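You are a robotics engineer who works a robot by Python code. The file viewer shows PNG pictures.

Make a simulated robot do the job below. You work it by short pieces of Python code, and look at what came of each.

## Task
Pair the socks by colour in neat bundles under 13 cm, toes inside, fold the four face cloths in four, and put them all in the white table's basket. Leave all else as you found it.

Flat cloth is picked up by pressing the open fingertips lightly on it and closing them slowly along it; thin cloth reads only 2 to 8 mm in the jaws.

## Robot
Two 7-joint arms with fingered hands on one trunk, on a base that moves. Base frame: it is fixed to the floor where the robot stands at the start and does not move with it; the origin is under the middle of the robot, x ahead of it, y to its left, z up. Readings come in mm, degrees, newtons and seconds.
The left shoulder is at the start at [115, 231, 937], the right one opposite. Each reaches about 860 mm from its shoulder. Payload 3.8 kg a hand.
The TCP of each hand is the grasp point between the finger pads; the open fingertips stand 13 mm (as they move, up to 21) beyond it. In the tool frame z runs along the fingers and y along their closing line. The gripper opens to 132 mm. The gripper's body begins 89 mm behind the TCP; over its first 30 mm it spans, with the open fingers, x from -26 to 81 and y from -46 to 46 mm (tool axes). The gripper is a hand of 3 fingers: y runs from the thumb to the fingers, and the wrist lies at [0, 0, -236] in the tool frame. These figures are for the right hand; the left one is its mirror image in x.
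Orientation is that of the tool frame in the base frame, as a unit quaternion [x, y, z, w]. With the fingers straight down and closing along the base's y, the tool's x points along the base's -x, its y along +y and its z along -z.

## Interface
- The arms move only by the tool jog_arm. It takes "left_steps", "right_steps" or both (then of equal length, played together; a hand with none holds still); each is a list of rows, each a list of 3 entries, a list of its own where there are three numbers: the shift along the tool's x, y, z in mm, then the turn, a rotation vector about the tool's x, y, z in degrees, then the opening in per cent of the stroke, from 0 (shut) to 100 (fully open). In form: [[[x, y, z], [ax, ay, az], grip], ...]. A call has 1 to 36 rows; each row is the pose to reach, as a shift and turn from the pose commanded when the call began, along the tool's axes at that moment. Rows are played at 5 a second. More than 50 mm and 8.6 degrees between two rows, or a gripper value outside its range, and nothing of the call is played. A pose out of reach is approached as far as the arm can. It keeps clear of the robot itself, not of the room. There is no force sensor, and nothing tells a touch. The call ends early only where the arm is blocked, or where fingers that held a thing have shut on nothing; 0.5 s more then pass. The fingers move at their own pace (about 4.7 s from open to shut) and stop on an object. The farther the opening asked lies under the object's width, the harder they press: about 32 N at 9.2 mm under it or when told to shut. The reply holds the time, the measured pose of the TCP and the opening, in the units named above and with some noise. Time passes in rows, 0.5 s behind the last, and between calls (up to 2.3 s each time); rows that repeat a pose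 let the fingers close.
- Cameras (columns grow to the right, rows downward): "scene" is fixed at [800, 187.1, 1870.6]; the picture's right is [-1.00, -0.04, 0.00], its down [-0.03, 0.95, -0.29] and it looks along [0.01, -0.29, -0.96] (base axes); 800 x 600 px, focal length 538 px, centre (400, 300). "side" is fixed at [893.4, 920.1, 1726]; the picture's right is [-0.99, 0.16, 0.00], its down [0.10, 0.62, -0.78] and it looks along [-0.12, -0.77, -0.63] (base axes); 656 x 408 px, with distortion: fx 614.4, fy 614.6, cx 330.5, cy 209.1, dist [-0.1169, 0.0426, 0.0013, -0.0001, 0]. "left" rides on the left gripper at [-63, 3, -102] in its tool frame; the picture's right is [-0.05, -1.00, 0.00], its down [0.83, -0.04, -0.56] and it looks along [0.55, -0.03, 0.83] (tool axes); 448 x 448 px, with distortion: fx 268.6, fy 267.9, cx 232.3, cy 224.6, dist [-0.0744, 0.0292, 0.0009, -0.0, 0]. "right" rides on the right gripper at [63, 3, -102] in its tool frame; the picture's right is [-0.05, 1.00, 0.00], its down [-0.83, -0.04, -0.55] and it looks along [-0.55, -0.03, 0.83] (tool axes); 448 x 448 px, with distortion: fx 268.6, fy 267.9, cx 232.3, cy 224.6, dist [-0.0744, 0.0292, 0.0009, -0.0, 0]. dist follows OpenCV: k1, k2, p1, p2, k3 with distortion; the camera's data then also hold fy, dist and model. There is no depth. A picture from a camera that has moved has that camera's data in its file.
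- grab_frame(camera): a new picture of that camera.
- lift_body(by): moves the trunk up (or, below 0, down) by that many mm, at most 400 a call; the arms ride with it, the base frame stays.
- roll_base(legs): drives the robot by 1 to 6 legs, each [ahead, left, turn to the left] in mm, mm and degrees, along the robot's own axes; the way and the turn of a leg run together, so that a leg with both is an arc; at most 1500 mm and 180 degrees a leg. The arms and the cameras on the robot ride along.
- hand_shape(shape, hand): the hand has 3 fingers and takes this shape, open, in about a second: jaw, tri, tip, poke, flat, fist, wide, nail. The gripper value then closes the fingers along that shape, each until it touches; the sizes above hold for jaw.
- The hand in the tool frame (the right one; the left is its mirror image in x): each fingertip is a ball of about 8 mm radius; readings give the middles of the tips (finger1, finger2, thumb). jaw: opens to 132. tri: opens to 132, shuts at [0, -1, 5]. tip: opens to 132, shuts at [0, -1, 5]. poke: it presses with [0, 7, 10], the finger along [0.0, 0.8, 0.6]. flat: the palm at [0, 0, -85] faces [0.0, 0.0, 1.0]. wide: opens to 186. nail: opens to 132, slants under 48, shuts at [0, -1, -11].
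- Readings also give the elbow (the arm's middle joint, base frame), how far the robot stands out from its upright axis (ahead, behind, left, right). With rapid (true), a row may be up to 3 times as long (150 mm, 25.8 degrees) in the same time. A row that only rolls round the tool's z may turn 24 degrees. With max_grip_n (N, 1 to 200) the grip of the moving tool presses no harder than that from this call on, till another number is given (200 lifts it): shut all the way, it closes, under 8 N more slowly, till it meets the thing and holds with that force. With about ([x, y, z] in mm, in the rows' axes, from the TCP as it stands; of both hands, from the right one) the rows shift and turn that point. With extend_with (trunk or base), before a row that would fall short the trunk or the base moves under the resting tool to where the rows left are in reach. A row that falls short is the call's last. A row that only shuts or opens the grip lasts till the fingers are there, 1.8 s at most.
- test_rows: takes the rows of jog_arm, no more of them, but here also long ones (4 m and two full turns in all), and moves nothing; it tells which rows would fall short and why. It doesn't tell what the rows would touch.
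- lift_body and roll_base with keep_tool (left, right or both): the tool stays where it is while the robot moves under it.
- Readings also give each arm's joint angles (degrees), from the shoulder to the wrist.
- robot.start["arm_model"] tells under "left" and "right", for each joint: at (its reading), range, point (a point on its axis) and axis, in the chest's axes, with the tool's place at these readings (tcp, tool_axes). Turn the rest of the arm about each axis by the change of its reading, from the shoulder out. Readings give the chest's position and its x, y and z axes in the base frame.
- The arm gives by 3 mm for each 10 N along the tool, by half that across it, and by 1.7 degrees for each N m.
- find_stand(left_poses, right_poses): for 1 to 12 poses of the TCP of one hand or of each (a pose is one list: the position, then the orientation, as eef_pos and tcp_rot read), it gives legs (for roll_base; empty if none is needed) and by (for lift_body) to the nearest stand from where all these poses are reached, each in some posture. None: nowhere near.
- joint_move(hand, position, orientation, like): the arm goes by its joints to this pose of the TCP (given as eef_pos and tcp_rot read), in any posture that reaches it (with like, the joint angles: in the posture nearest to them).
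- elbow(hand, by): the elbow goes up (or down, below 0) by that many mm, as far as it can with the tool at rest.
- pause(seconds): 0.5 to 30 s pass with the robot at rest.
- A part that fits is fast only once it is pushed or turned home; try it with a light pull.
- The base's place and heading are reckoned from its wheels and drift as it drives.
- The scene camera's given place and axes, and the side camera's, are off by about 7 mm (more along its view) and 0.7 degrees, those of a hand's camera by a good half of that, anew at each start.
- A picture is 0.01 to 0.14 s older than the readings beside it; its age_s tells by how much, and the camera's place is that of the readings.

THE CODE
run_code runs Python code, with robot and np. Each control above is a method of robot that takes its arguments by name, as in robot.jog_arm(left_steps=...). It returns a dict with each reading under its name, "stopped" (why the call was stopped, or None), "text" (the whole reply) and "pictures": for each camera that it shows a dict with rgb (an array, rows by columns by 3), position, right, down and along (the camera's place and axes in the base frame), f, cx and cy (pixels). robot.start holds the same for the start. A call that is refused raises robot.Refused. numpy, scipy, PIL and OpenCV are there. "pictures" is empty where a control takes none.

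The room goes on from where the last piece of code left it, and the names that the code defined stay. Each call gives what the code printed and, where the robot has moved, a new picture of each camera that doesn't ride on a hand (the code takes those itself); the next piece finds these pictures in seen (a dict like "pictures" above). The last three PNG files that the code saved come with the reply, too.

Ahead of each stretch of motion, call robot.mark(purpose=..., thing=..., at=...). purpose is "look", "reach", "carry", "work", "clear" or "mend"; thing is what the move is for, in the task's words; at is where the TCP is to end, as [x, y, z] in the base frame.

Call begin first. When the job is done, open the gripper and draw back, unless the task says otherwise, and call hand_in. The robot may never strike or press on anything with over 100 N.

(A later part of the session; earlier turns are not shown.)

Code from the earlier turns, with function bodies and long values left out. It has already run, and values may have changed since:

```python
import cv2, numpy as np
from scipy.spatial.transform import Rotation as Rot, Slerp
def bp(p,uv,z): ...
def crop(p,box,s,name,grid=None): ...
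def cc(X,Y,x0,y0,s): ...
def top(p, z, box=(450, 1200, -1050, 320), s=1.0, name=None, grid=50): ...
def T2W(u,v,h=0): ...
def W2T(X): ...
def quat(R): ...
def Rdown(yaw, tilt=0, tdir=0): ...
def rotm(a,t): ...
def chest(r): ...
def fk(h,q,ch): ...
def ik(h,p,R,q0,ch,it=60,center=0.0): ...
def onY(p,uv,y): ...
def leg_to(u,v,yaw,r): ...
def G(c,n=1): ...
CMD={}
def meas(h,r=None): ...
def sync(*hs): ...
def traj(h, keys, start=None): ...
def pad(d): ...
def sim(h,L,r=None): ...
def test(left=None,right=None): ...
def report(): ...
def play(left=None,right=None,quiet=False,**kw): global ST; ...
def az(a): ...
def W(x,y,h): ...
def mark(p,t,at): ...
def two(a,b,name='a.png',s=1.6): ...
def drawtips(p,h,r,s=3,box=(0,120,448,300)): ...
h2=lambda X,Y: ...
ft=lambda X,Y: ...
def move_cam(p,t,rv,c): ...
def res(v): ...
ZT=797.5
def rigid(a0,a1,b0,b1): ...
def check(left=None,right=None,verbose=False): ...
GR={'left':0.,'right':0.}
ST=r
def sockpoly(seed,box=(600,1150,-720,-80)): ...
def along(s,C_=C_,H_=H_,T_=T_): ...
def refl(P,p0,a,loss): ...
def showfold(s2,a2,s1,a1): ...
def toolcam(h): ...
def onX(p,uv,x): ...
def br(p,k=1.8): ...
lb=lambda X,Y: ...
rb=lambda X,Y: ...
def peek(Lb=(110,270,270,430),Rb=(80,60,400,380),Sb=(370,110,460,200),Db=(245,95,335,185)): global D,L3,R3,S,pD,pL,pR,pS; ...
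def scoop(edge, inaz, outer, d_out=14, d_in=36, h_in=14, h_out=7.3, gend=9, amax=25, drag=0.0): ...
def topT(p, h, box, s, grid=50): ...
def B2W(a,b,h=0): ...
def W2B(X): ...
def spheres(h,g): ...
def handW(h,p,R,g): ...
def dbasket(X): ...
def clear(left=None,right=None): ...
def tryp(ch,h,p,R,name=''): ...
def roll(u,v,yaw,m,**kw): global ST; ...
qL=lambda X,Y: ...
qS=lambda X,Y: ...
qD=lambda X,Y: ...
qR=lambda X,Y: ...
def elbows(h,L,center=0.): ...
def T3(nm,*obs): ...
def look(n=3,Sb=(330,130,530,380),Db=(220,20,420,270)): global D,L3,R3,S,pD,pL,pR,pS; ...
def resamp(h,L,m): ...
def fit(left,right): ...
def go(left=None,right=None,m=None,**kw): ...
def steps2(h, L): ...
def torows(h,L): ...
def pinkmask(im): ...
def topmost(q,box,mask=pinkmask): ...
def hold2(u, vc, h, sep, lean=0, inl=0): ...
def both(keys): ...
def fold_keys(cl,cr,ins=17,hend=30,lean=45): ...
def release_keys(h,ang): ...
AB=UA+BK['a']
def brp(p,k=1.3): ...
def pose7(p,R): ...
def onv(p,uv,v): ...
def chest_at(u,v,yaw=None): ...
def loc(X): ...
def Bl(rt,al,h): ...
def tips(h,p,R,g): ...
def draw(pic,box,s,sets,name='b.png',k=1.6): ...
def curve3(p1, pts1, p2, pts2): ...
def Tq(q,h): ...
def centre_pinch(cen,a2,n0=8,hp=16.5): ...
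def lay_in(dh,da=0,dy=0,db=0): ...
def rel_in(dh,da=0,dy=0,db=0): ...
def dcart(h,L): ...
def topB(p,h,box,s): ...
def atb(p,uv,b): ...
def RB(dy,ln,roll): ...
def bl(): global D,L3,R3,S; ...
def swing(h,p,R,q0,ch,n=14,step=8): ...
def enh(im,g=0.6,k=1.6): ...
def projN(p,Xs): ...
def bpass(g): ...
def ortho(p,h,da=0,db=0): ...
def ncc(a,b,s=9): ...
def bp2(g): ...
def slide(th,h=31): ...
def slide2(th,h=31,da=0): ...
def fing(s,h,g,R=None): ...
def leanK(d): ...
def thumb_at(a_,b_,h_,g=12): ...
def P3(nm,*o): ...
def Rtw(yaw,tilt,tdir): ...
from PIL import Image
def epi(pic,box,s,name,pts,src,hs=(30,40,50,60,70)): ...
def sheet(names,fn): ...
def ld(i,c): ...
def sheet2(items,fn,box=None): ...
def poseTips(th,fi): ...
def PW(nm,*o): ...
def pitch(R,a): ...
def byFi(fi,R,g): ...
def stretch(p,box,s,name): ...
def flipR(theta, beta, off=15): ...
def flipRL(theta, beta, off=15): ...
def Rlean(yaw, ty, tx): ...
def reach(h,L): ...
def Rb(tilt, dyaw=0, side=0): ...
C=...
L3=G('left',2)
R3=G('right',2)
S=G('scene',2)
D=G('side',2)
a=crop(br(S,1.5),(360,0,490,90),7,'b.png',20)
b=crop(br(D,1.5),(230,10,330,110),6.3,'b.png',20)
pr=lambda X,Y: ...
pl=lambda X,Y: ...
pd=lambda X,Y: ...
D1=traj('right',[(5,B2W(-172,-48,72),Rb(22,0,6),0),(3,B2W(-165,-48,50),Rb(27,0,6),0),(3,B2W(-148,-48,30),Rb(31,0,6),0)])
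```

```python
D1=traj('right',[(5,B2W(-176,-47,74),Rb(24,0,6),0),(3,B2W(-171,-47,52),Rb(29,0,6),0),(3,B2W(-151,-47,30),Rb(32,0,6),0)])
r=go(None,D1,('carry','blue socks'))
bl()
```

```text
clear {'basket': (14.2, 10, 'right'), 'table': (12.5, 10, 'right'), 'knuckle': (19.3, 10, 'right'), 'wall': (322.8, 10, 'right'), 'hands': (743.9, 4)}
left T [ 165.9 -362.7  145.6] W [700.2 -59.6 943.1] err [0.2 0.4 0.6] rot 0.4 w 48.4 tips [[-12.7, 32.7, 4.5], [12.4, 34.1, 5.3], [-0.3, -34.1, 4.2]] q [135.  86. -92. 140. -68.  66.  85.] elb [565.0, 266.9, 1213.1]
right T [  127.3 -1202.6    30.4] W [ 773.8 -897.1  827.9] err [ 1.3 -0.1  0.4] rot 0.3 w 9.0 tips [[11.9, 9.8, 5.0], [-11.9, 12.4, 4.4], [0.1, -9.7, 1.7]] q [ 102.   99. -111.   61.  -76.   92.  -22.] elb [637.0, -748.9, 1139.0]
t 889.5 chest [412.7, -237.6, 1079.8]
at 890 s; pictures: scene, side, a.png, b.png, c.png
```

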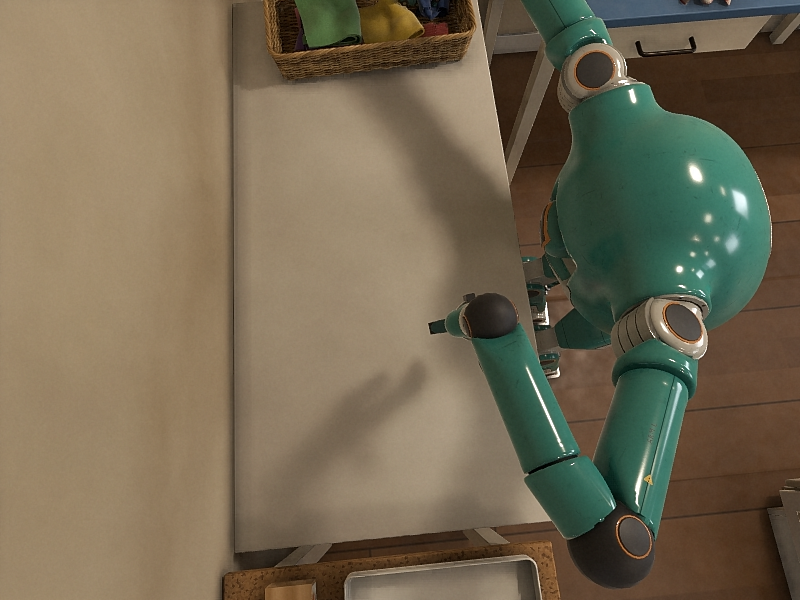

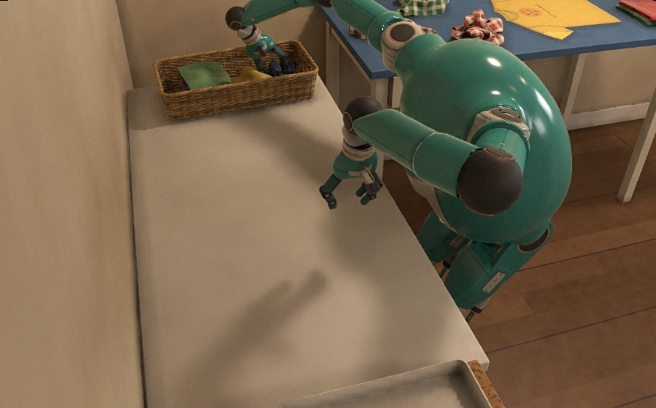

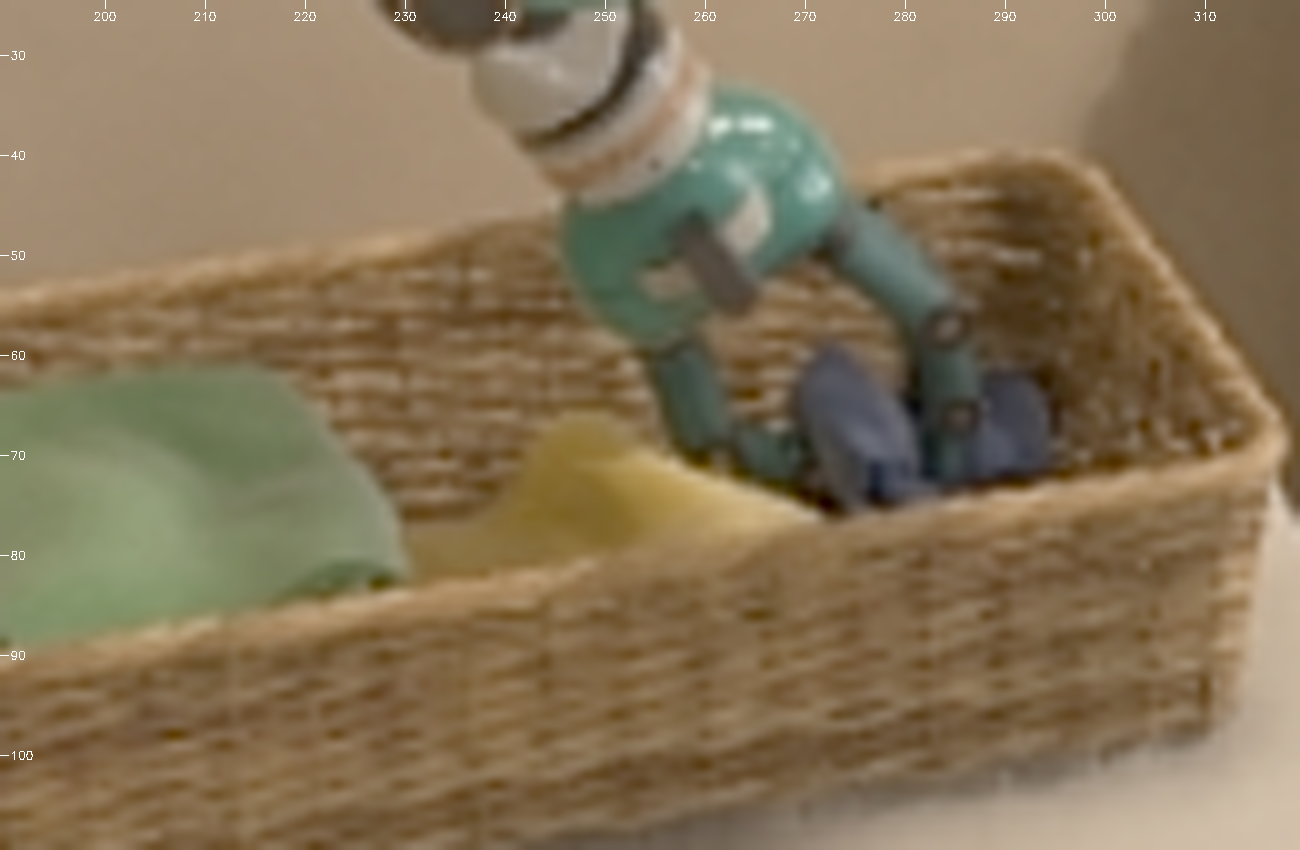

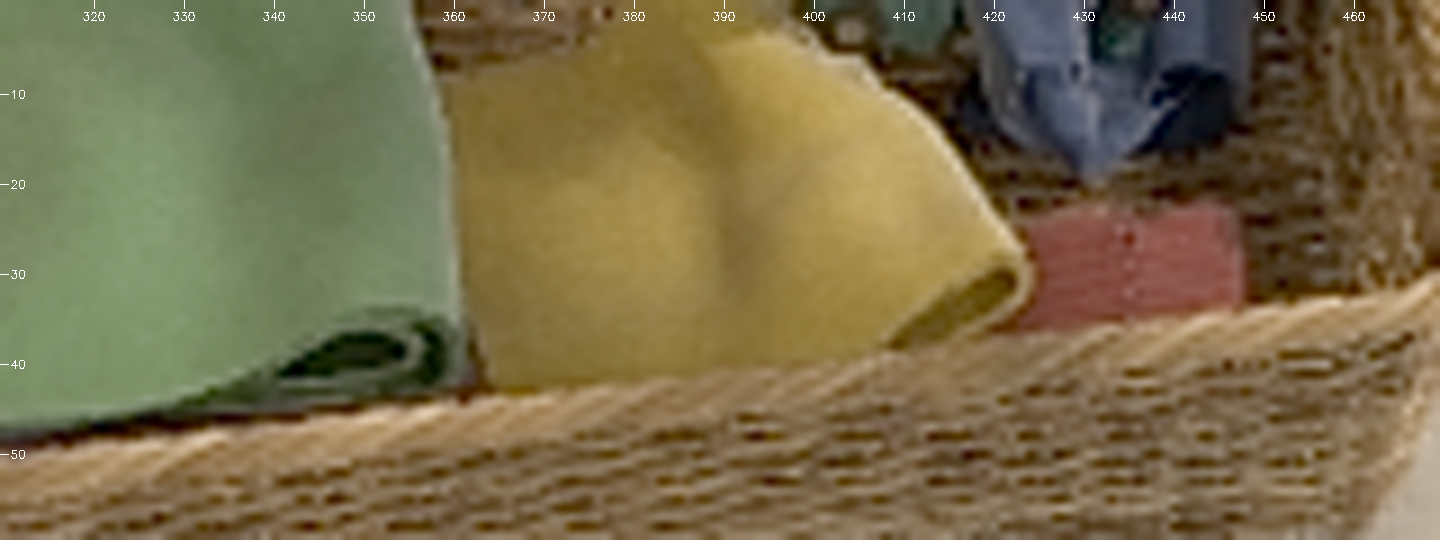

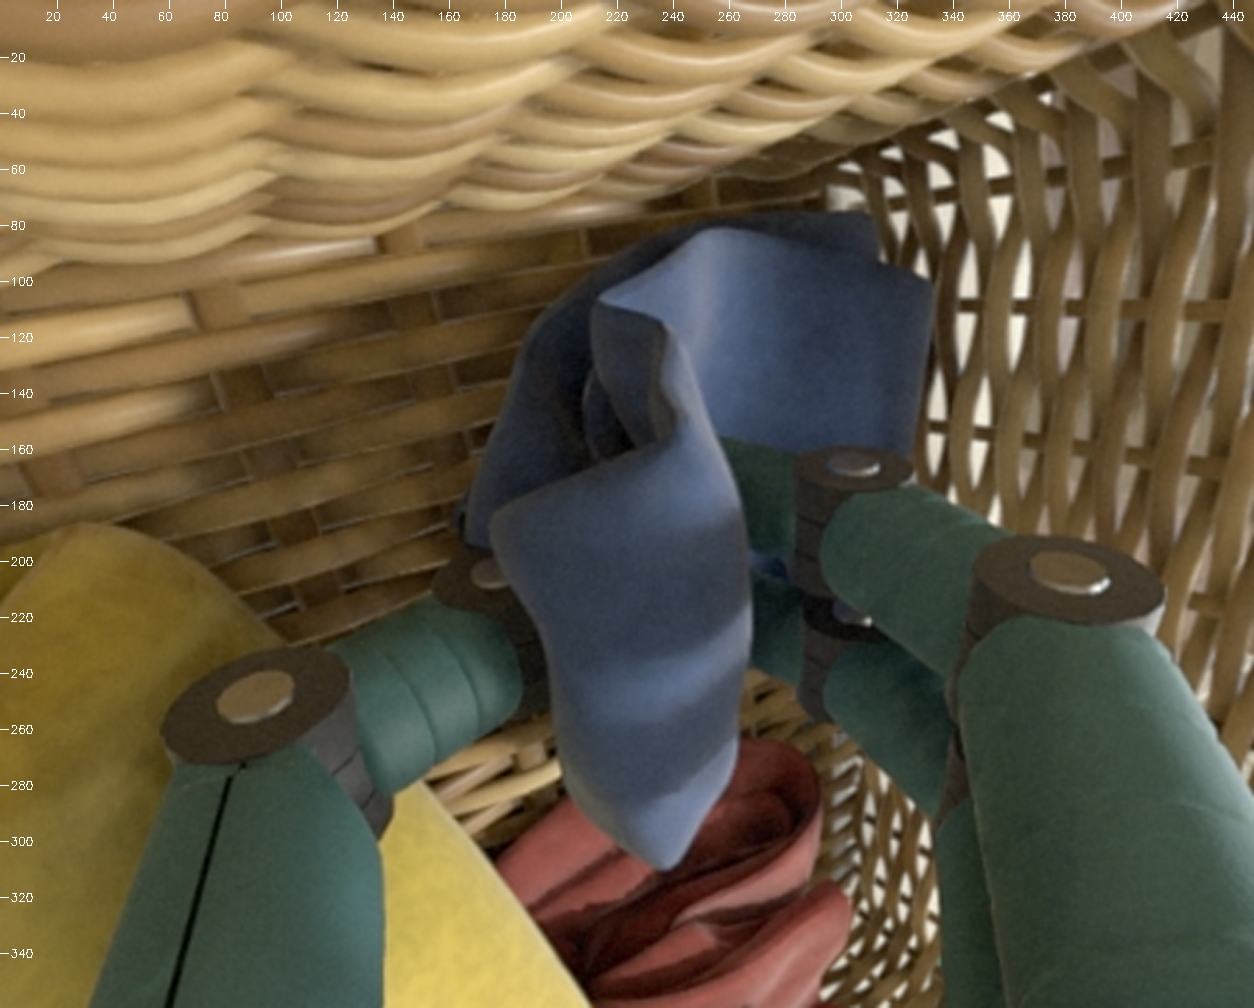

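```python
def kk(th,fi,side=6):
    th=np.array(th,float);fi=np.array(fi,float); d=th-fi; g=np.hypot(*d)-16.5; tl=np.degrees(np.arctan2(-d[1],d[0]))
    R=Rb(tl,0,side); return byFi(B2W(fi[0],-48,fi[1]),R,g),R,g
K=[(4,)+kk((-126,21),(-164,35)),(3,)+kk((-111,28),(-164,44)),(3,)+kk((-96,45),(-163,62)),(3,)+kk((-90,85),(-167,97),4),(5,B2W(-140,-35,160),Rb(0,0,0),88)]
T=traj('right',K,start=CMD['right']+(6.,))
for i in (0,3,6,9,12): print([W2B(t).round() for t in tips('right',*T[i])],round(T[i][2]))
r=go(None,T,('clear','blue socks'),max_grip_n=200)
bl()
```

```text
[array([-164.,  -59.,   34.]), array([-164.,  -35.,   31.]), array([-140.,  -48.,   20.])] 10
[array([-164.,  -60.,   36.]), array([-164.,  -36.,   34.]), array([-126.,  -49.,   22.])] 24
[array([-164.,  -60.,   45.]), array([-164.,  -36.,   43.]), array([-111.,  -50.,   29.])] 39
[array([-163.,  -60.,   63.]), array([-163.,  -36.,   61.]), array([-96., -50.,  46.])] 53
[array([-167.,  -60.,   98.]), array([-167.,  -36.,   96.]), array([-90., -49.,  86.])] 61
clear {'basket': (17.1, 0, 'right'), 'table': (11.7, 0, 'right'), 'knuckle': (20.0, 0, 'right'), 'wall': (332.0, 0, 'right'), 'hands': (743.8, 9)}
left T [ 166.1 -362.9  145.7] W [700.4 -59.8 943.2] err [0.4 0.2 0.7] rot 0.4 w 48.4 tips [[-12.7, 32.7, 4.5], [12.4, 34.1, 5.3], [-0.3, -34.1, 4.2]] q [135.  86. -92. 140. -68.  66.  85.] elb [565.0, 266.9, 1213.1]
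right T [  138.5 -1189.6   159.6] W [ 783.1 -882.8  957.1] err [ 1.8  0.5 -0.4] rot 0.2 w 84.0 tips [[12.6, 50.4, 4.8], [-11.9, 51.1, 5.0], [0.3, -53.3, 4.4]] q [114. 125. -93.  77. -75.  92. -26.] elb [504.0, -775.8, 1172.9]
t 893.8 chest [413.1, -237.8, 1079.5]
at 894 s; pictures: scene, side, a.png, b.png, c.png
```

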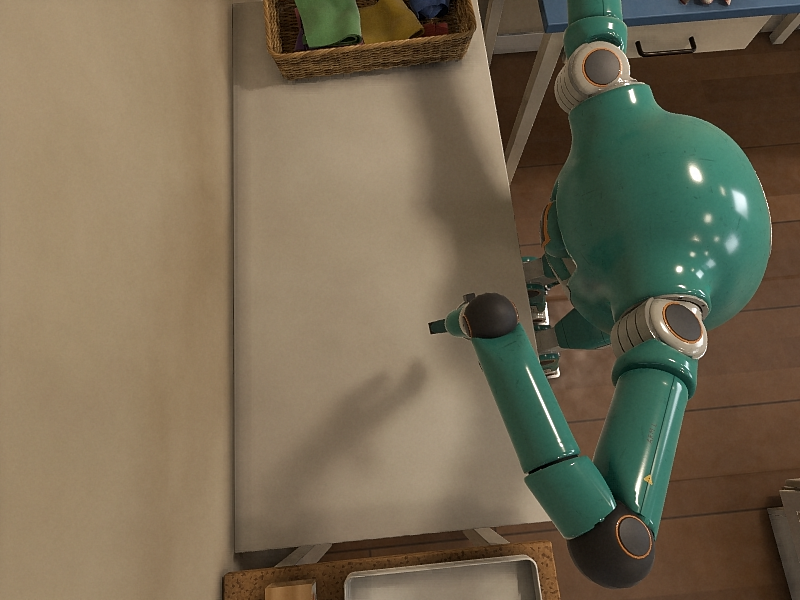

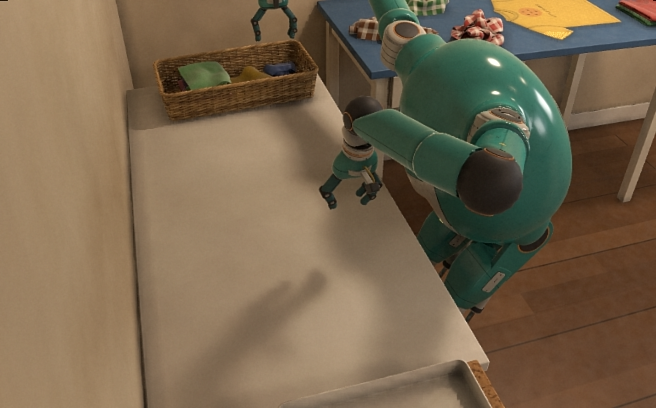

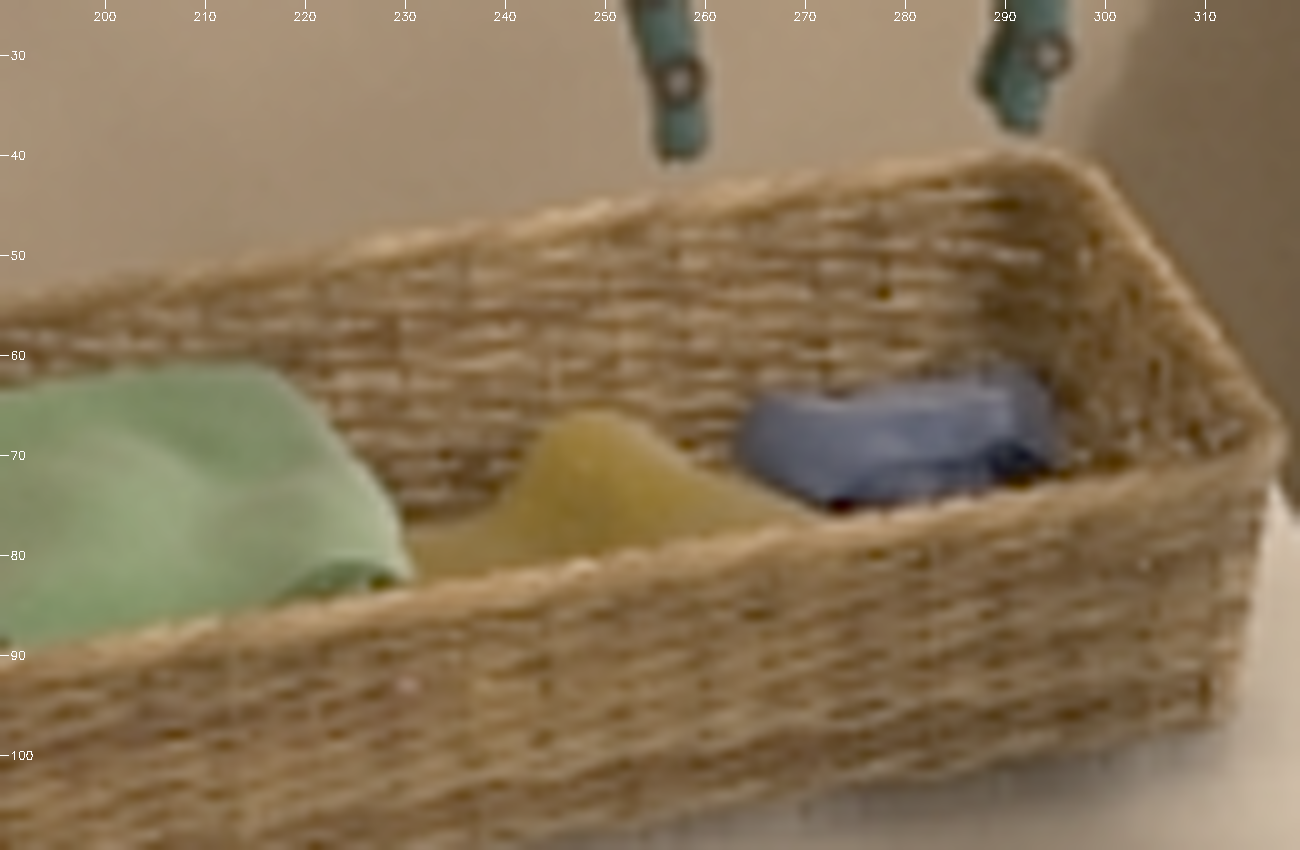

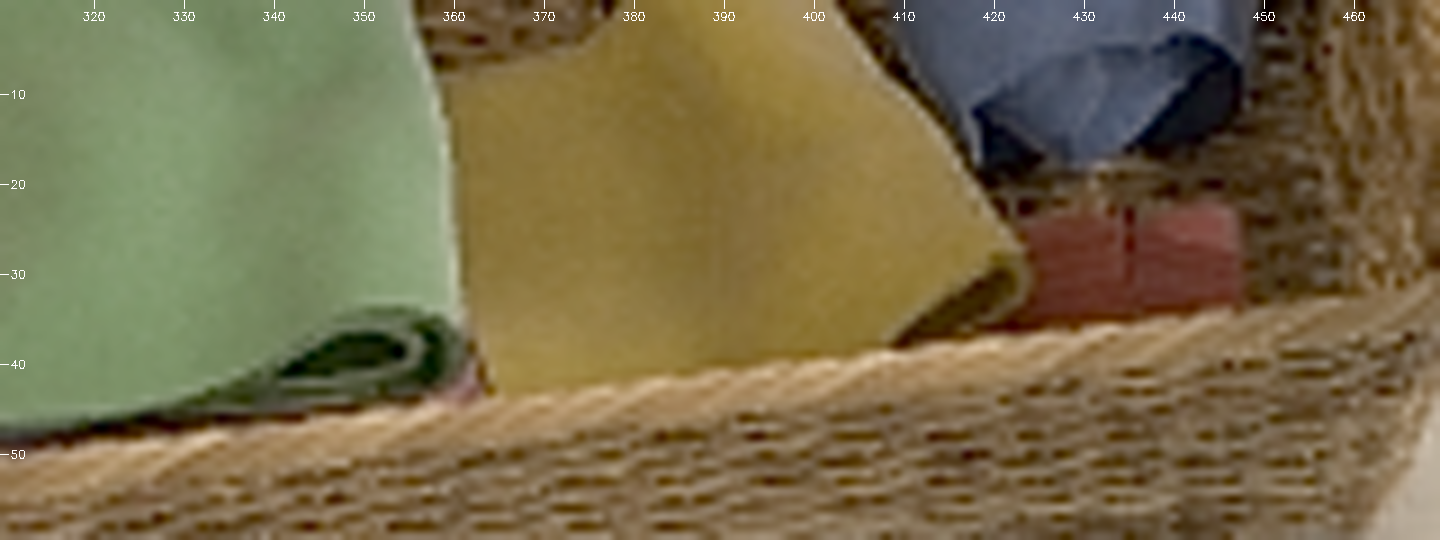

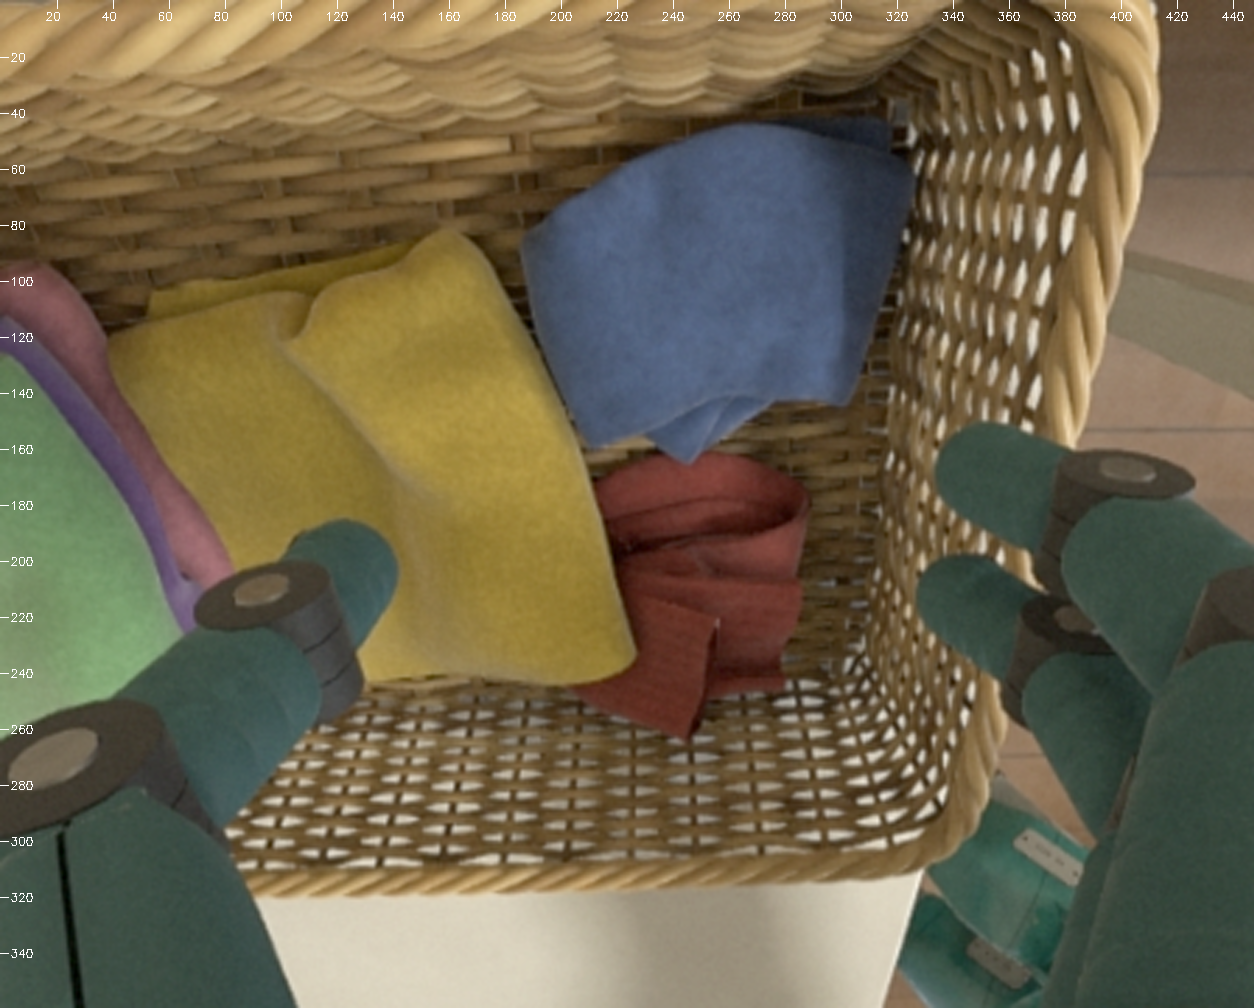

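```python
RA=R3
pr=lambda X,Y:cc(X,Y,0,0,2.8); pd=lambda X,Y:cc(X,Y,190,25,10); ps=lambda X,Y:cc(X,Y,310,0,9)
Qb=[P3('nose far',(R3,pr(522,243)),(D,pd(740,430))),
P3('nose near',(R3,pr(592,447)),(S,ps(975,118))),
P3('inner corner',(R3,pr(690,462)),(S,ps(1085,168))),
P3('loop far',(R3,pr(915,178)),(D,pd(1050,405))),
P3('loop near',(R3,pr(848,403)),(S,ps(1243,80)))]
Qb+= [W2B(bp(R3,pr(*u),ZT+h)) for u,h in (((890,123),22),((750,124),45))]
Qb=np.array(Qb); print(Qb.round()); d=np.linalg.norm(Qb[:,None]-Qb[None],axis=2); print('blue max',d.max().round(),np.unravel_index(d.argmax(),d.shape), 'box',np.ptp(Qb,axis=0).round())
```

```text
nose far [-105.  -71.   40.] [2.0, 2.0]
nose near [-119.  -11.   38.] [2.5, 2.5]
inner corner [-149.   -1.   27.] [1.5, 1.5]
loop far [-213.  -81.   27.] [1.2, 1.2]
loop near [-196.  -20.   32.] [0.2, 0.2]
[[-105.  -71.   40.]
 [-119.  -11.   38.]
 [-149.   -1.   27.]
 [-213.  -81.   27.]
 [-196.  -20.   32.]
 [-205.  -94.   22.]
 [-164.  -96.   45.]]
blue max 121.0 (np.int64(1), np.int64(5)) box [108.  95.  23.]
at 894 s; pictures: none, as the robot has not moved
```

```python
T=traj('right',[(6,B2W(-125,75,200),Rb(0,8,0),118)])
Lt=traj('left',[(6,W(700,-50,165),None,82)])
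r=go(Lt,T,('clear','socks and face cloths'))
RB_=G('right',3); crop(br(RB_,1.6),(0,0,448,300),3,'c.png',20)
a=topB(RA,35,(-240,60,-130,130),3); b=topB(RB_,35,(-240,60,-130,130),3)
Image.fromarray(np.hstack([br({'rgb':a},1.5),br({'rgb':b},1.5)])).save('a.png')
```

```text
clear {'basket': (61.9, 0, 'right'), 'table': (131.8, 0, 'left'), 'knuckle': (149.2, 0, 'left'), 'wall': (376.5, 5, 'left'), 'hands': (645.6, 5)}
left T [ 166.8 -352.7  165.2] W [699.8 -49.6 962.7] err [-0.2  0.4  0.2] rot 0.3 w 80.2 tips [[-11.7, 47.9, 5.2], [11.7, 48.2, 5.5], [-0.3, -50.2, 3.8]] q [136.  89. -90. 138. -64.  69.  82.] elb [550.8, 273.1, 1216.1]
right T [  148.  -1079.    200.1] W [ 777.8 -771.9  997.6] err [1.  0.4 0.1] rot 0.3 w 118.2 tips [[12.4, 67.6, 5.8], [-11.8, 67.1, 5.9], [0.2, -68.5, 3.8]] q [118. 128. -83. 100. -74. 100. -12.] elb [484.9, -776.0, 1175.0]
t 895.4 chest [412.7, -237.8, 1080.1]
at 895 s; pictures: scene, side, c.png, a.png
```

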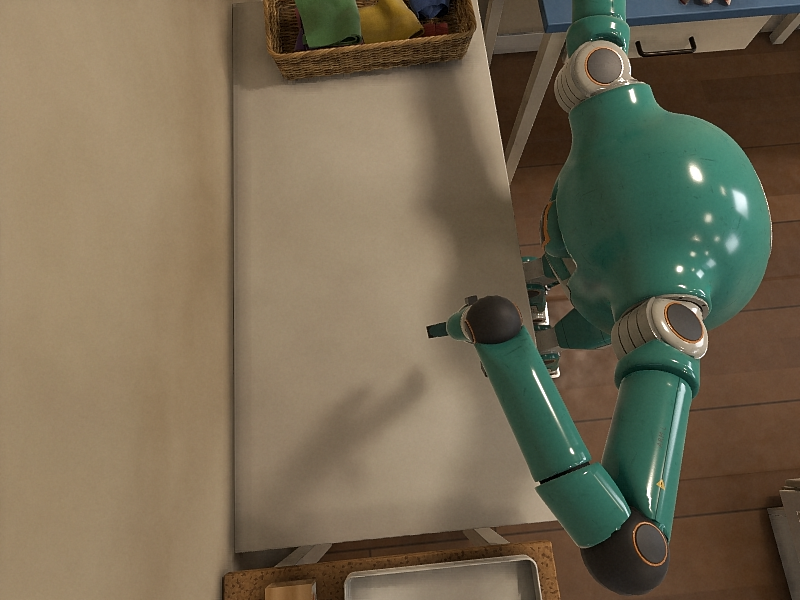

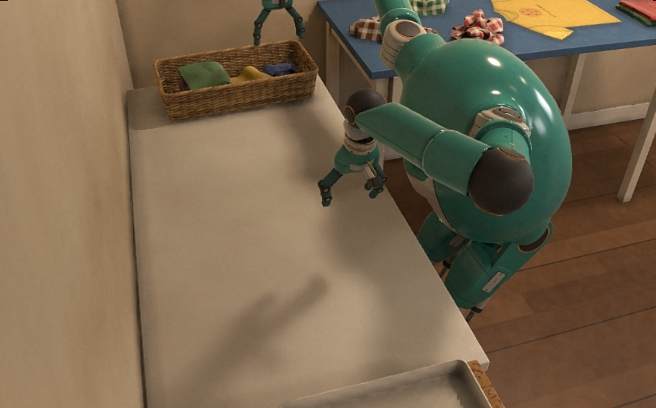

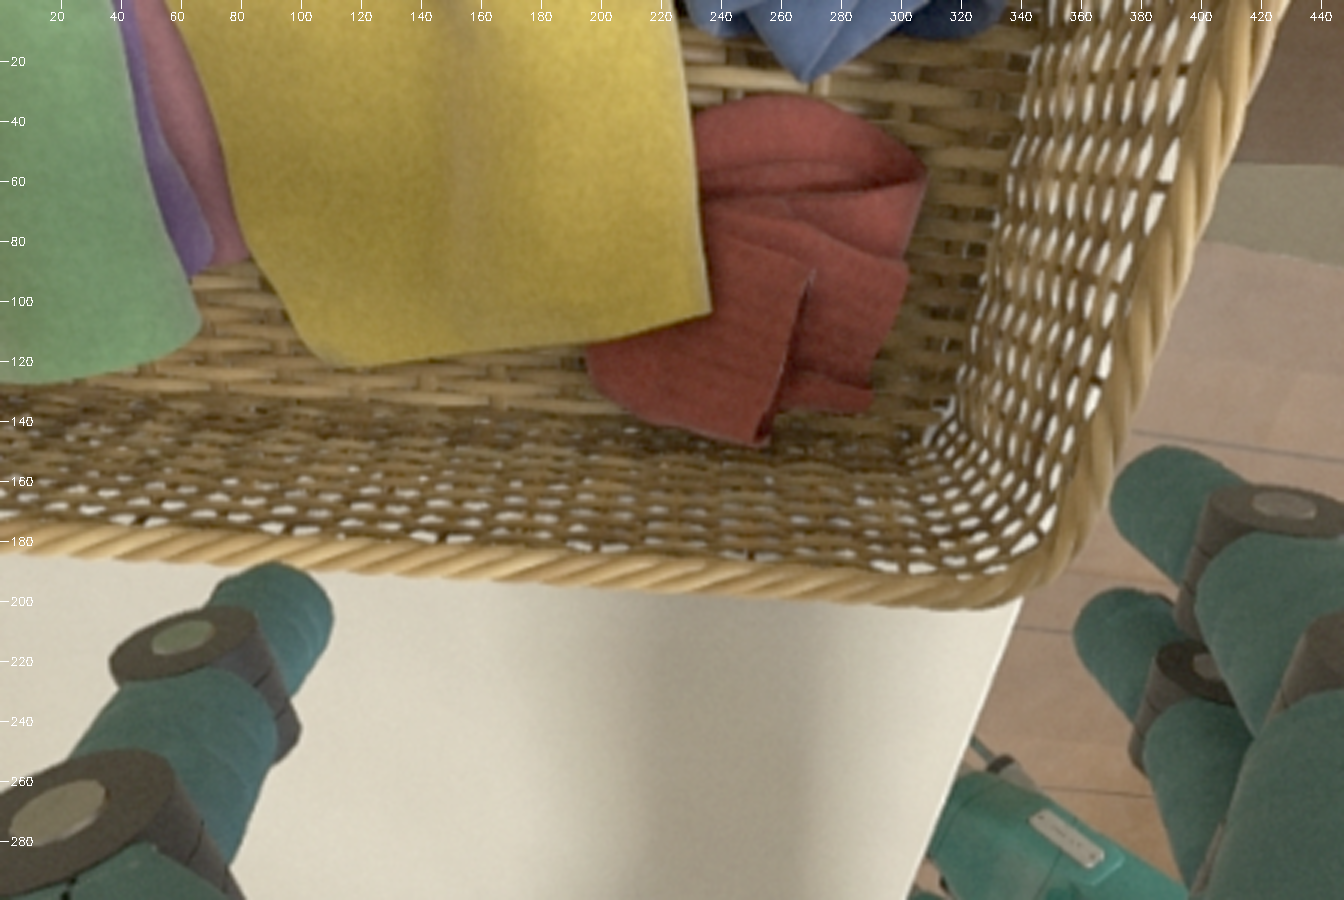

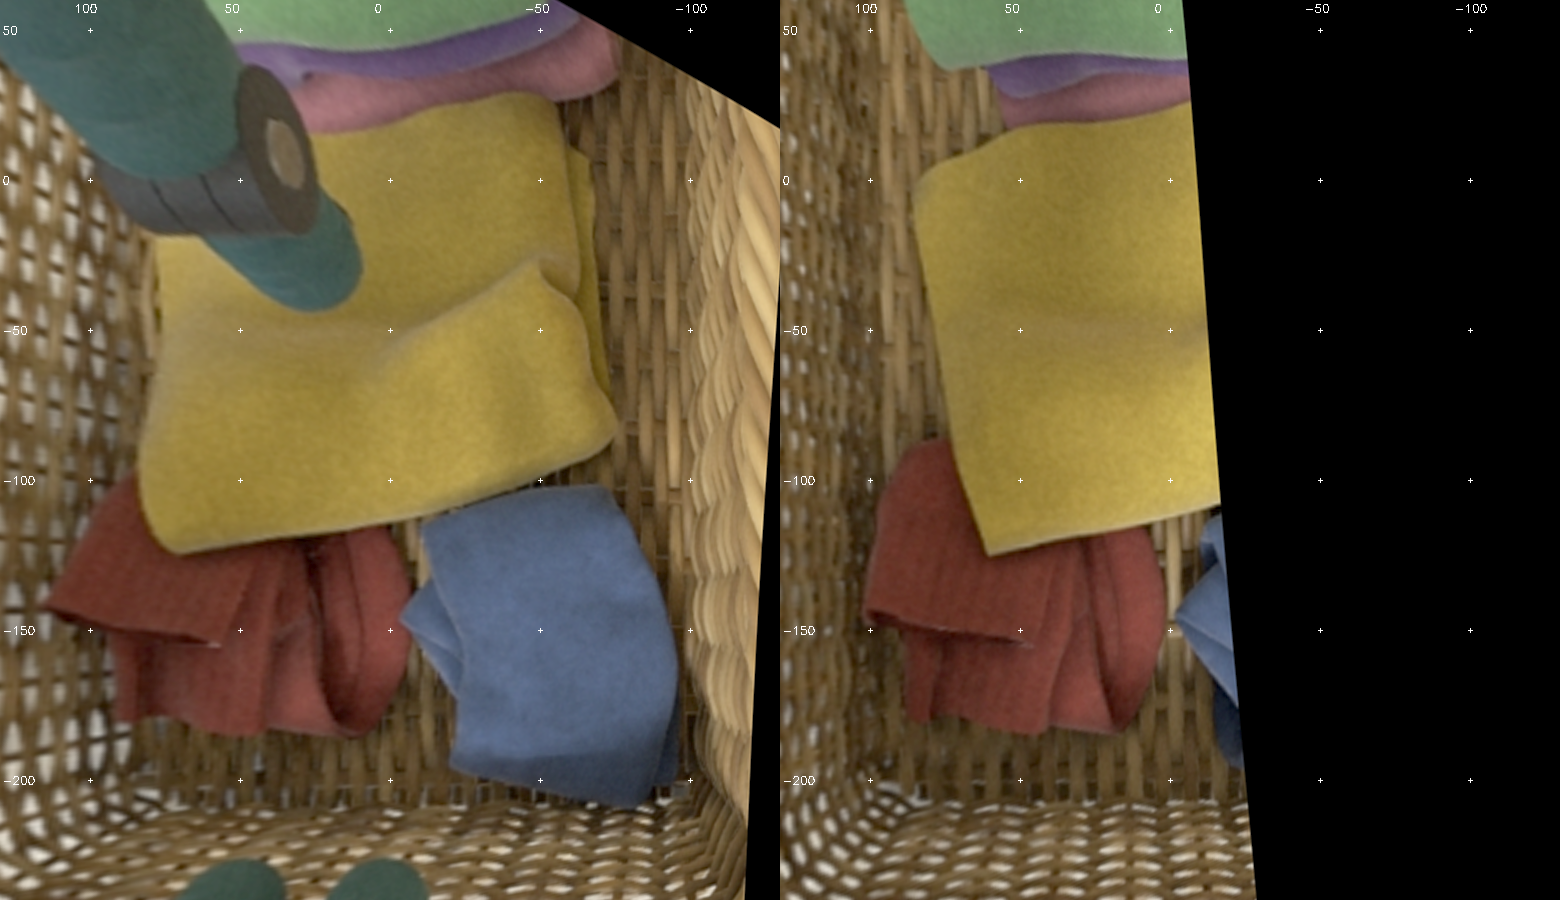

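```python
print(ST['time_s'],(CMD['right'][0]-[0,0,ZT]).round(),GR)
T=traj('right',[(9,W(765,-560,215),Rdown(135,0,0),132)])
Lt=traj('left',[(9,W(700,-35,190),None,132)])
r=go(Lt,T,('clear','socks and face cloths'))
S=G('scene',4);D=G('side',4)
s0=robot.start['pictures']
Image.fromarray(np.hstack([s0['scene']['rgb'],S['rgb']])).save('a.png')
Image.fromarray(np.hstack([s0['side']['rgb'],D['rgb']])).save('b.png')
a=crop(br(s0['side'],1.5),(140,25,335,130),4,'c.png',20); b=crop(br(D,1.5),(140,25,335,130),4,'c.png',20)
c=crop(br(s0['scene'],1.5),(250,0,490,90),3.25,'c.png',20); d=crop(br(S,1.5),(250,0,490,90),3.25,'c.png',20)
Image.fromarray(np.vstack([np.hstack([a,b]),np.hstack([c,d])])).save('c.png')
```

```text
895.4 [ 777. -772.  200.] {'left': 82.0, 'right': 118.0}
clear {'basket': (89.3, 0, 'right'), 'table': (151.1, 0, 'left'), 'knuckle': (168.6, 0, 'left'), 'wall': (359.6, 8, 'left'), 'hands': (451.6, 8)}
left T [ 169.1 -338.   190.1] W [700.1 -34.7 987.6] err [0.1 0.3 0.1] rot 0.2 w 132.0 tips [[-11.1, 74.6, 6.1], [11.6, 73.5, 6.1], [-0.1, -75.3, 4.7]] q [138.  92. -88. 136. -60.  74.  78.] elb [533.9, 279.0, 1216.8]
right T [ 164.  -867.5  214.8] W [ 765.5 -560.2 1012.3] err [ 0.5 -0.2 -0.2] rot 0.3 w 131.0 tips [[11.7, 73.9, 4.3], [-11.8, 74.1, 4.8], [0.1, -75.2, 4.0]] q [121. 115. -71. 127. -63. 100.   5.] elb [558.1, -765.0, 1183.8]
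t 897.6 chest [412.9, -237.7, 1079.6]
at 898 s; pictures: scene, side, a.png, b.png, c.png
```

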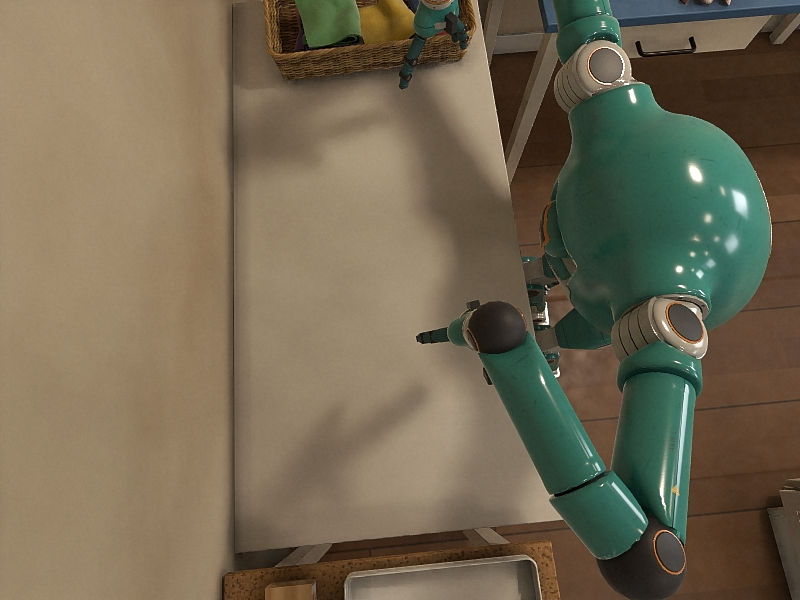

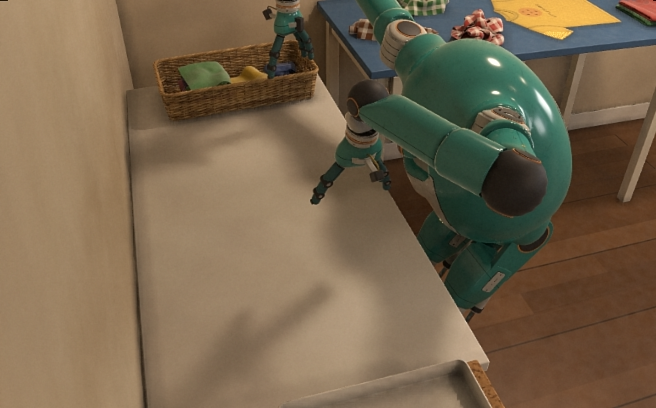

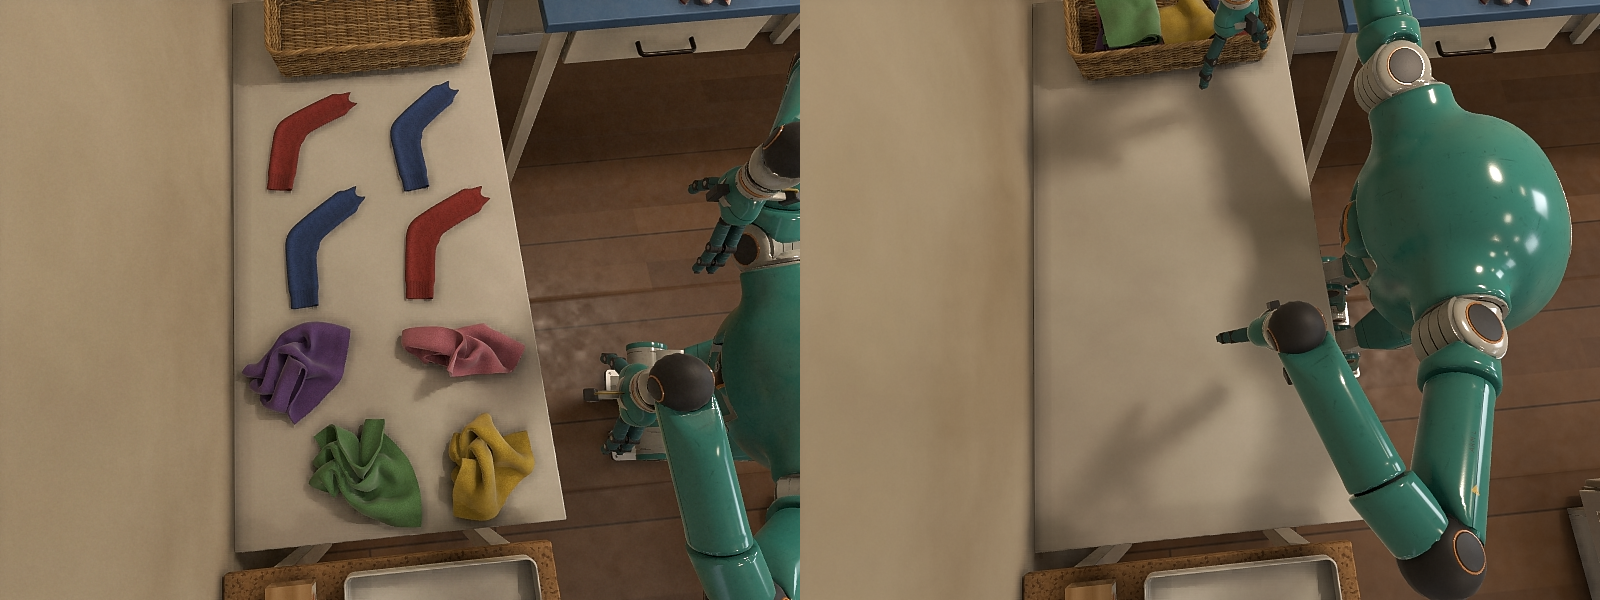

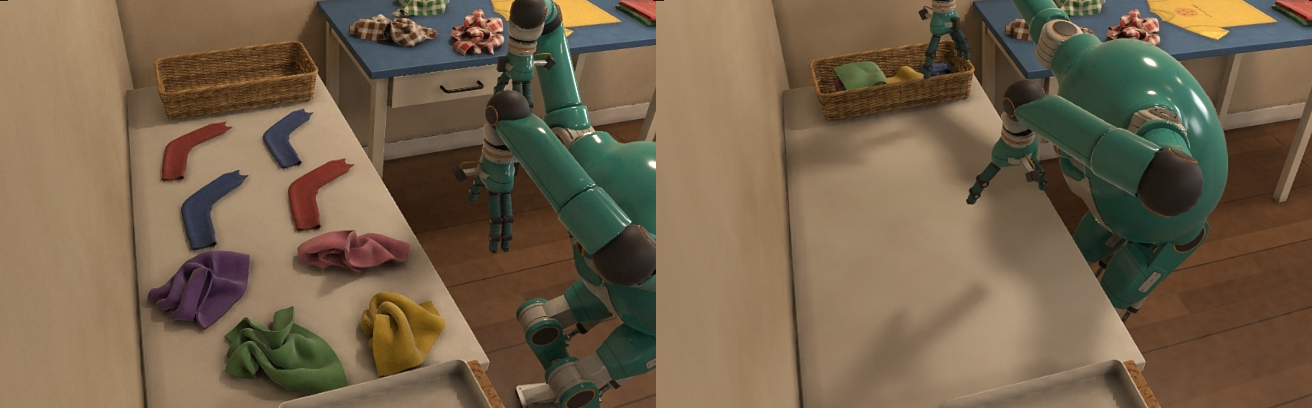

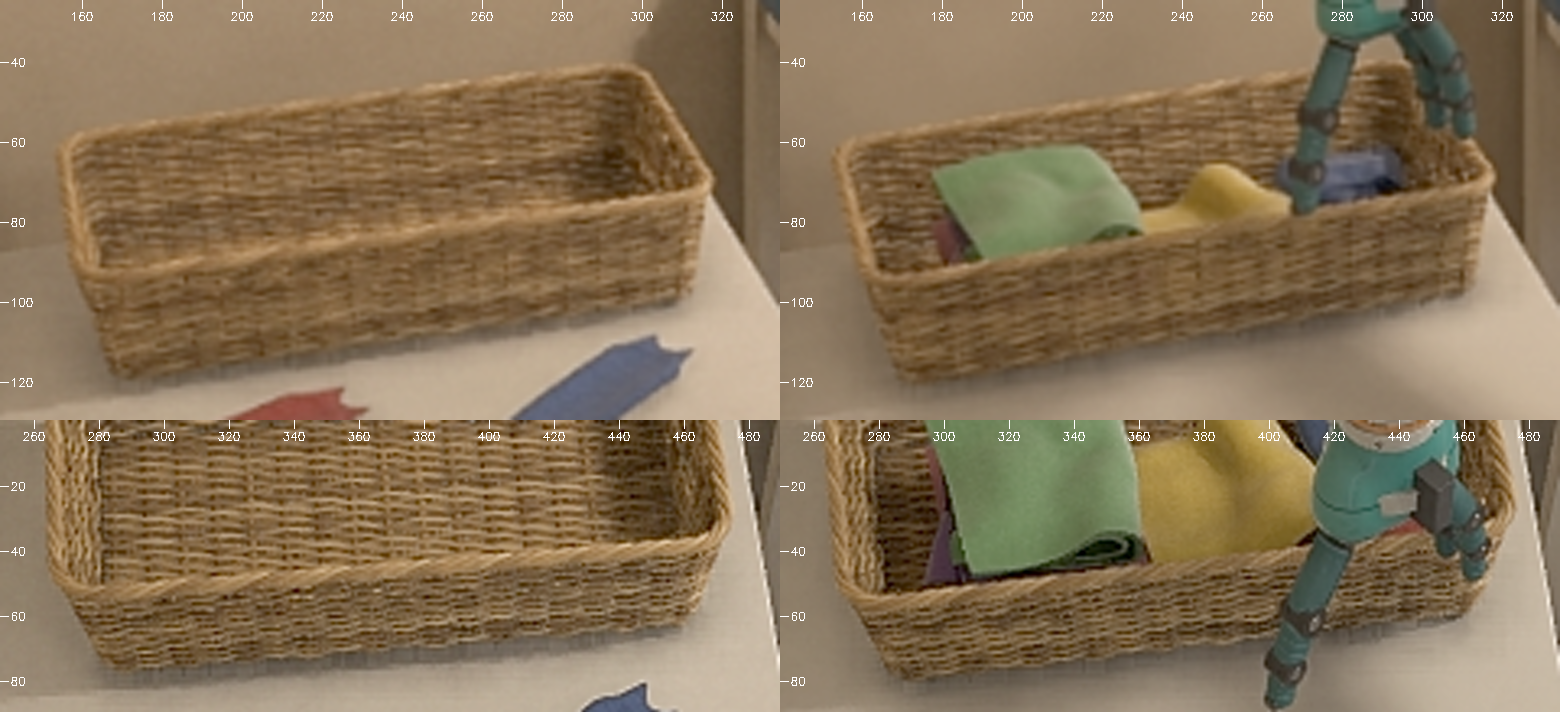

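Request:
hand_in()

```text
Handed in.
```

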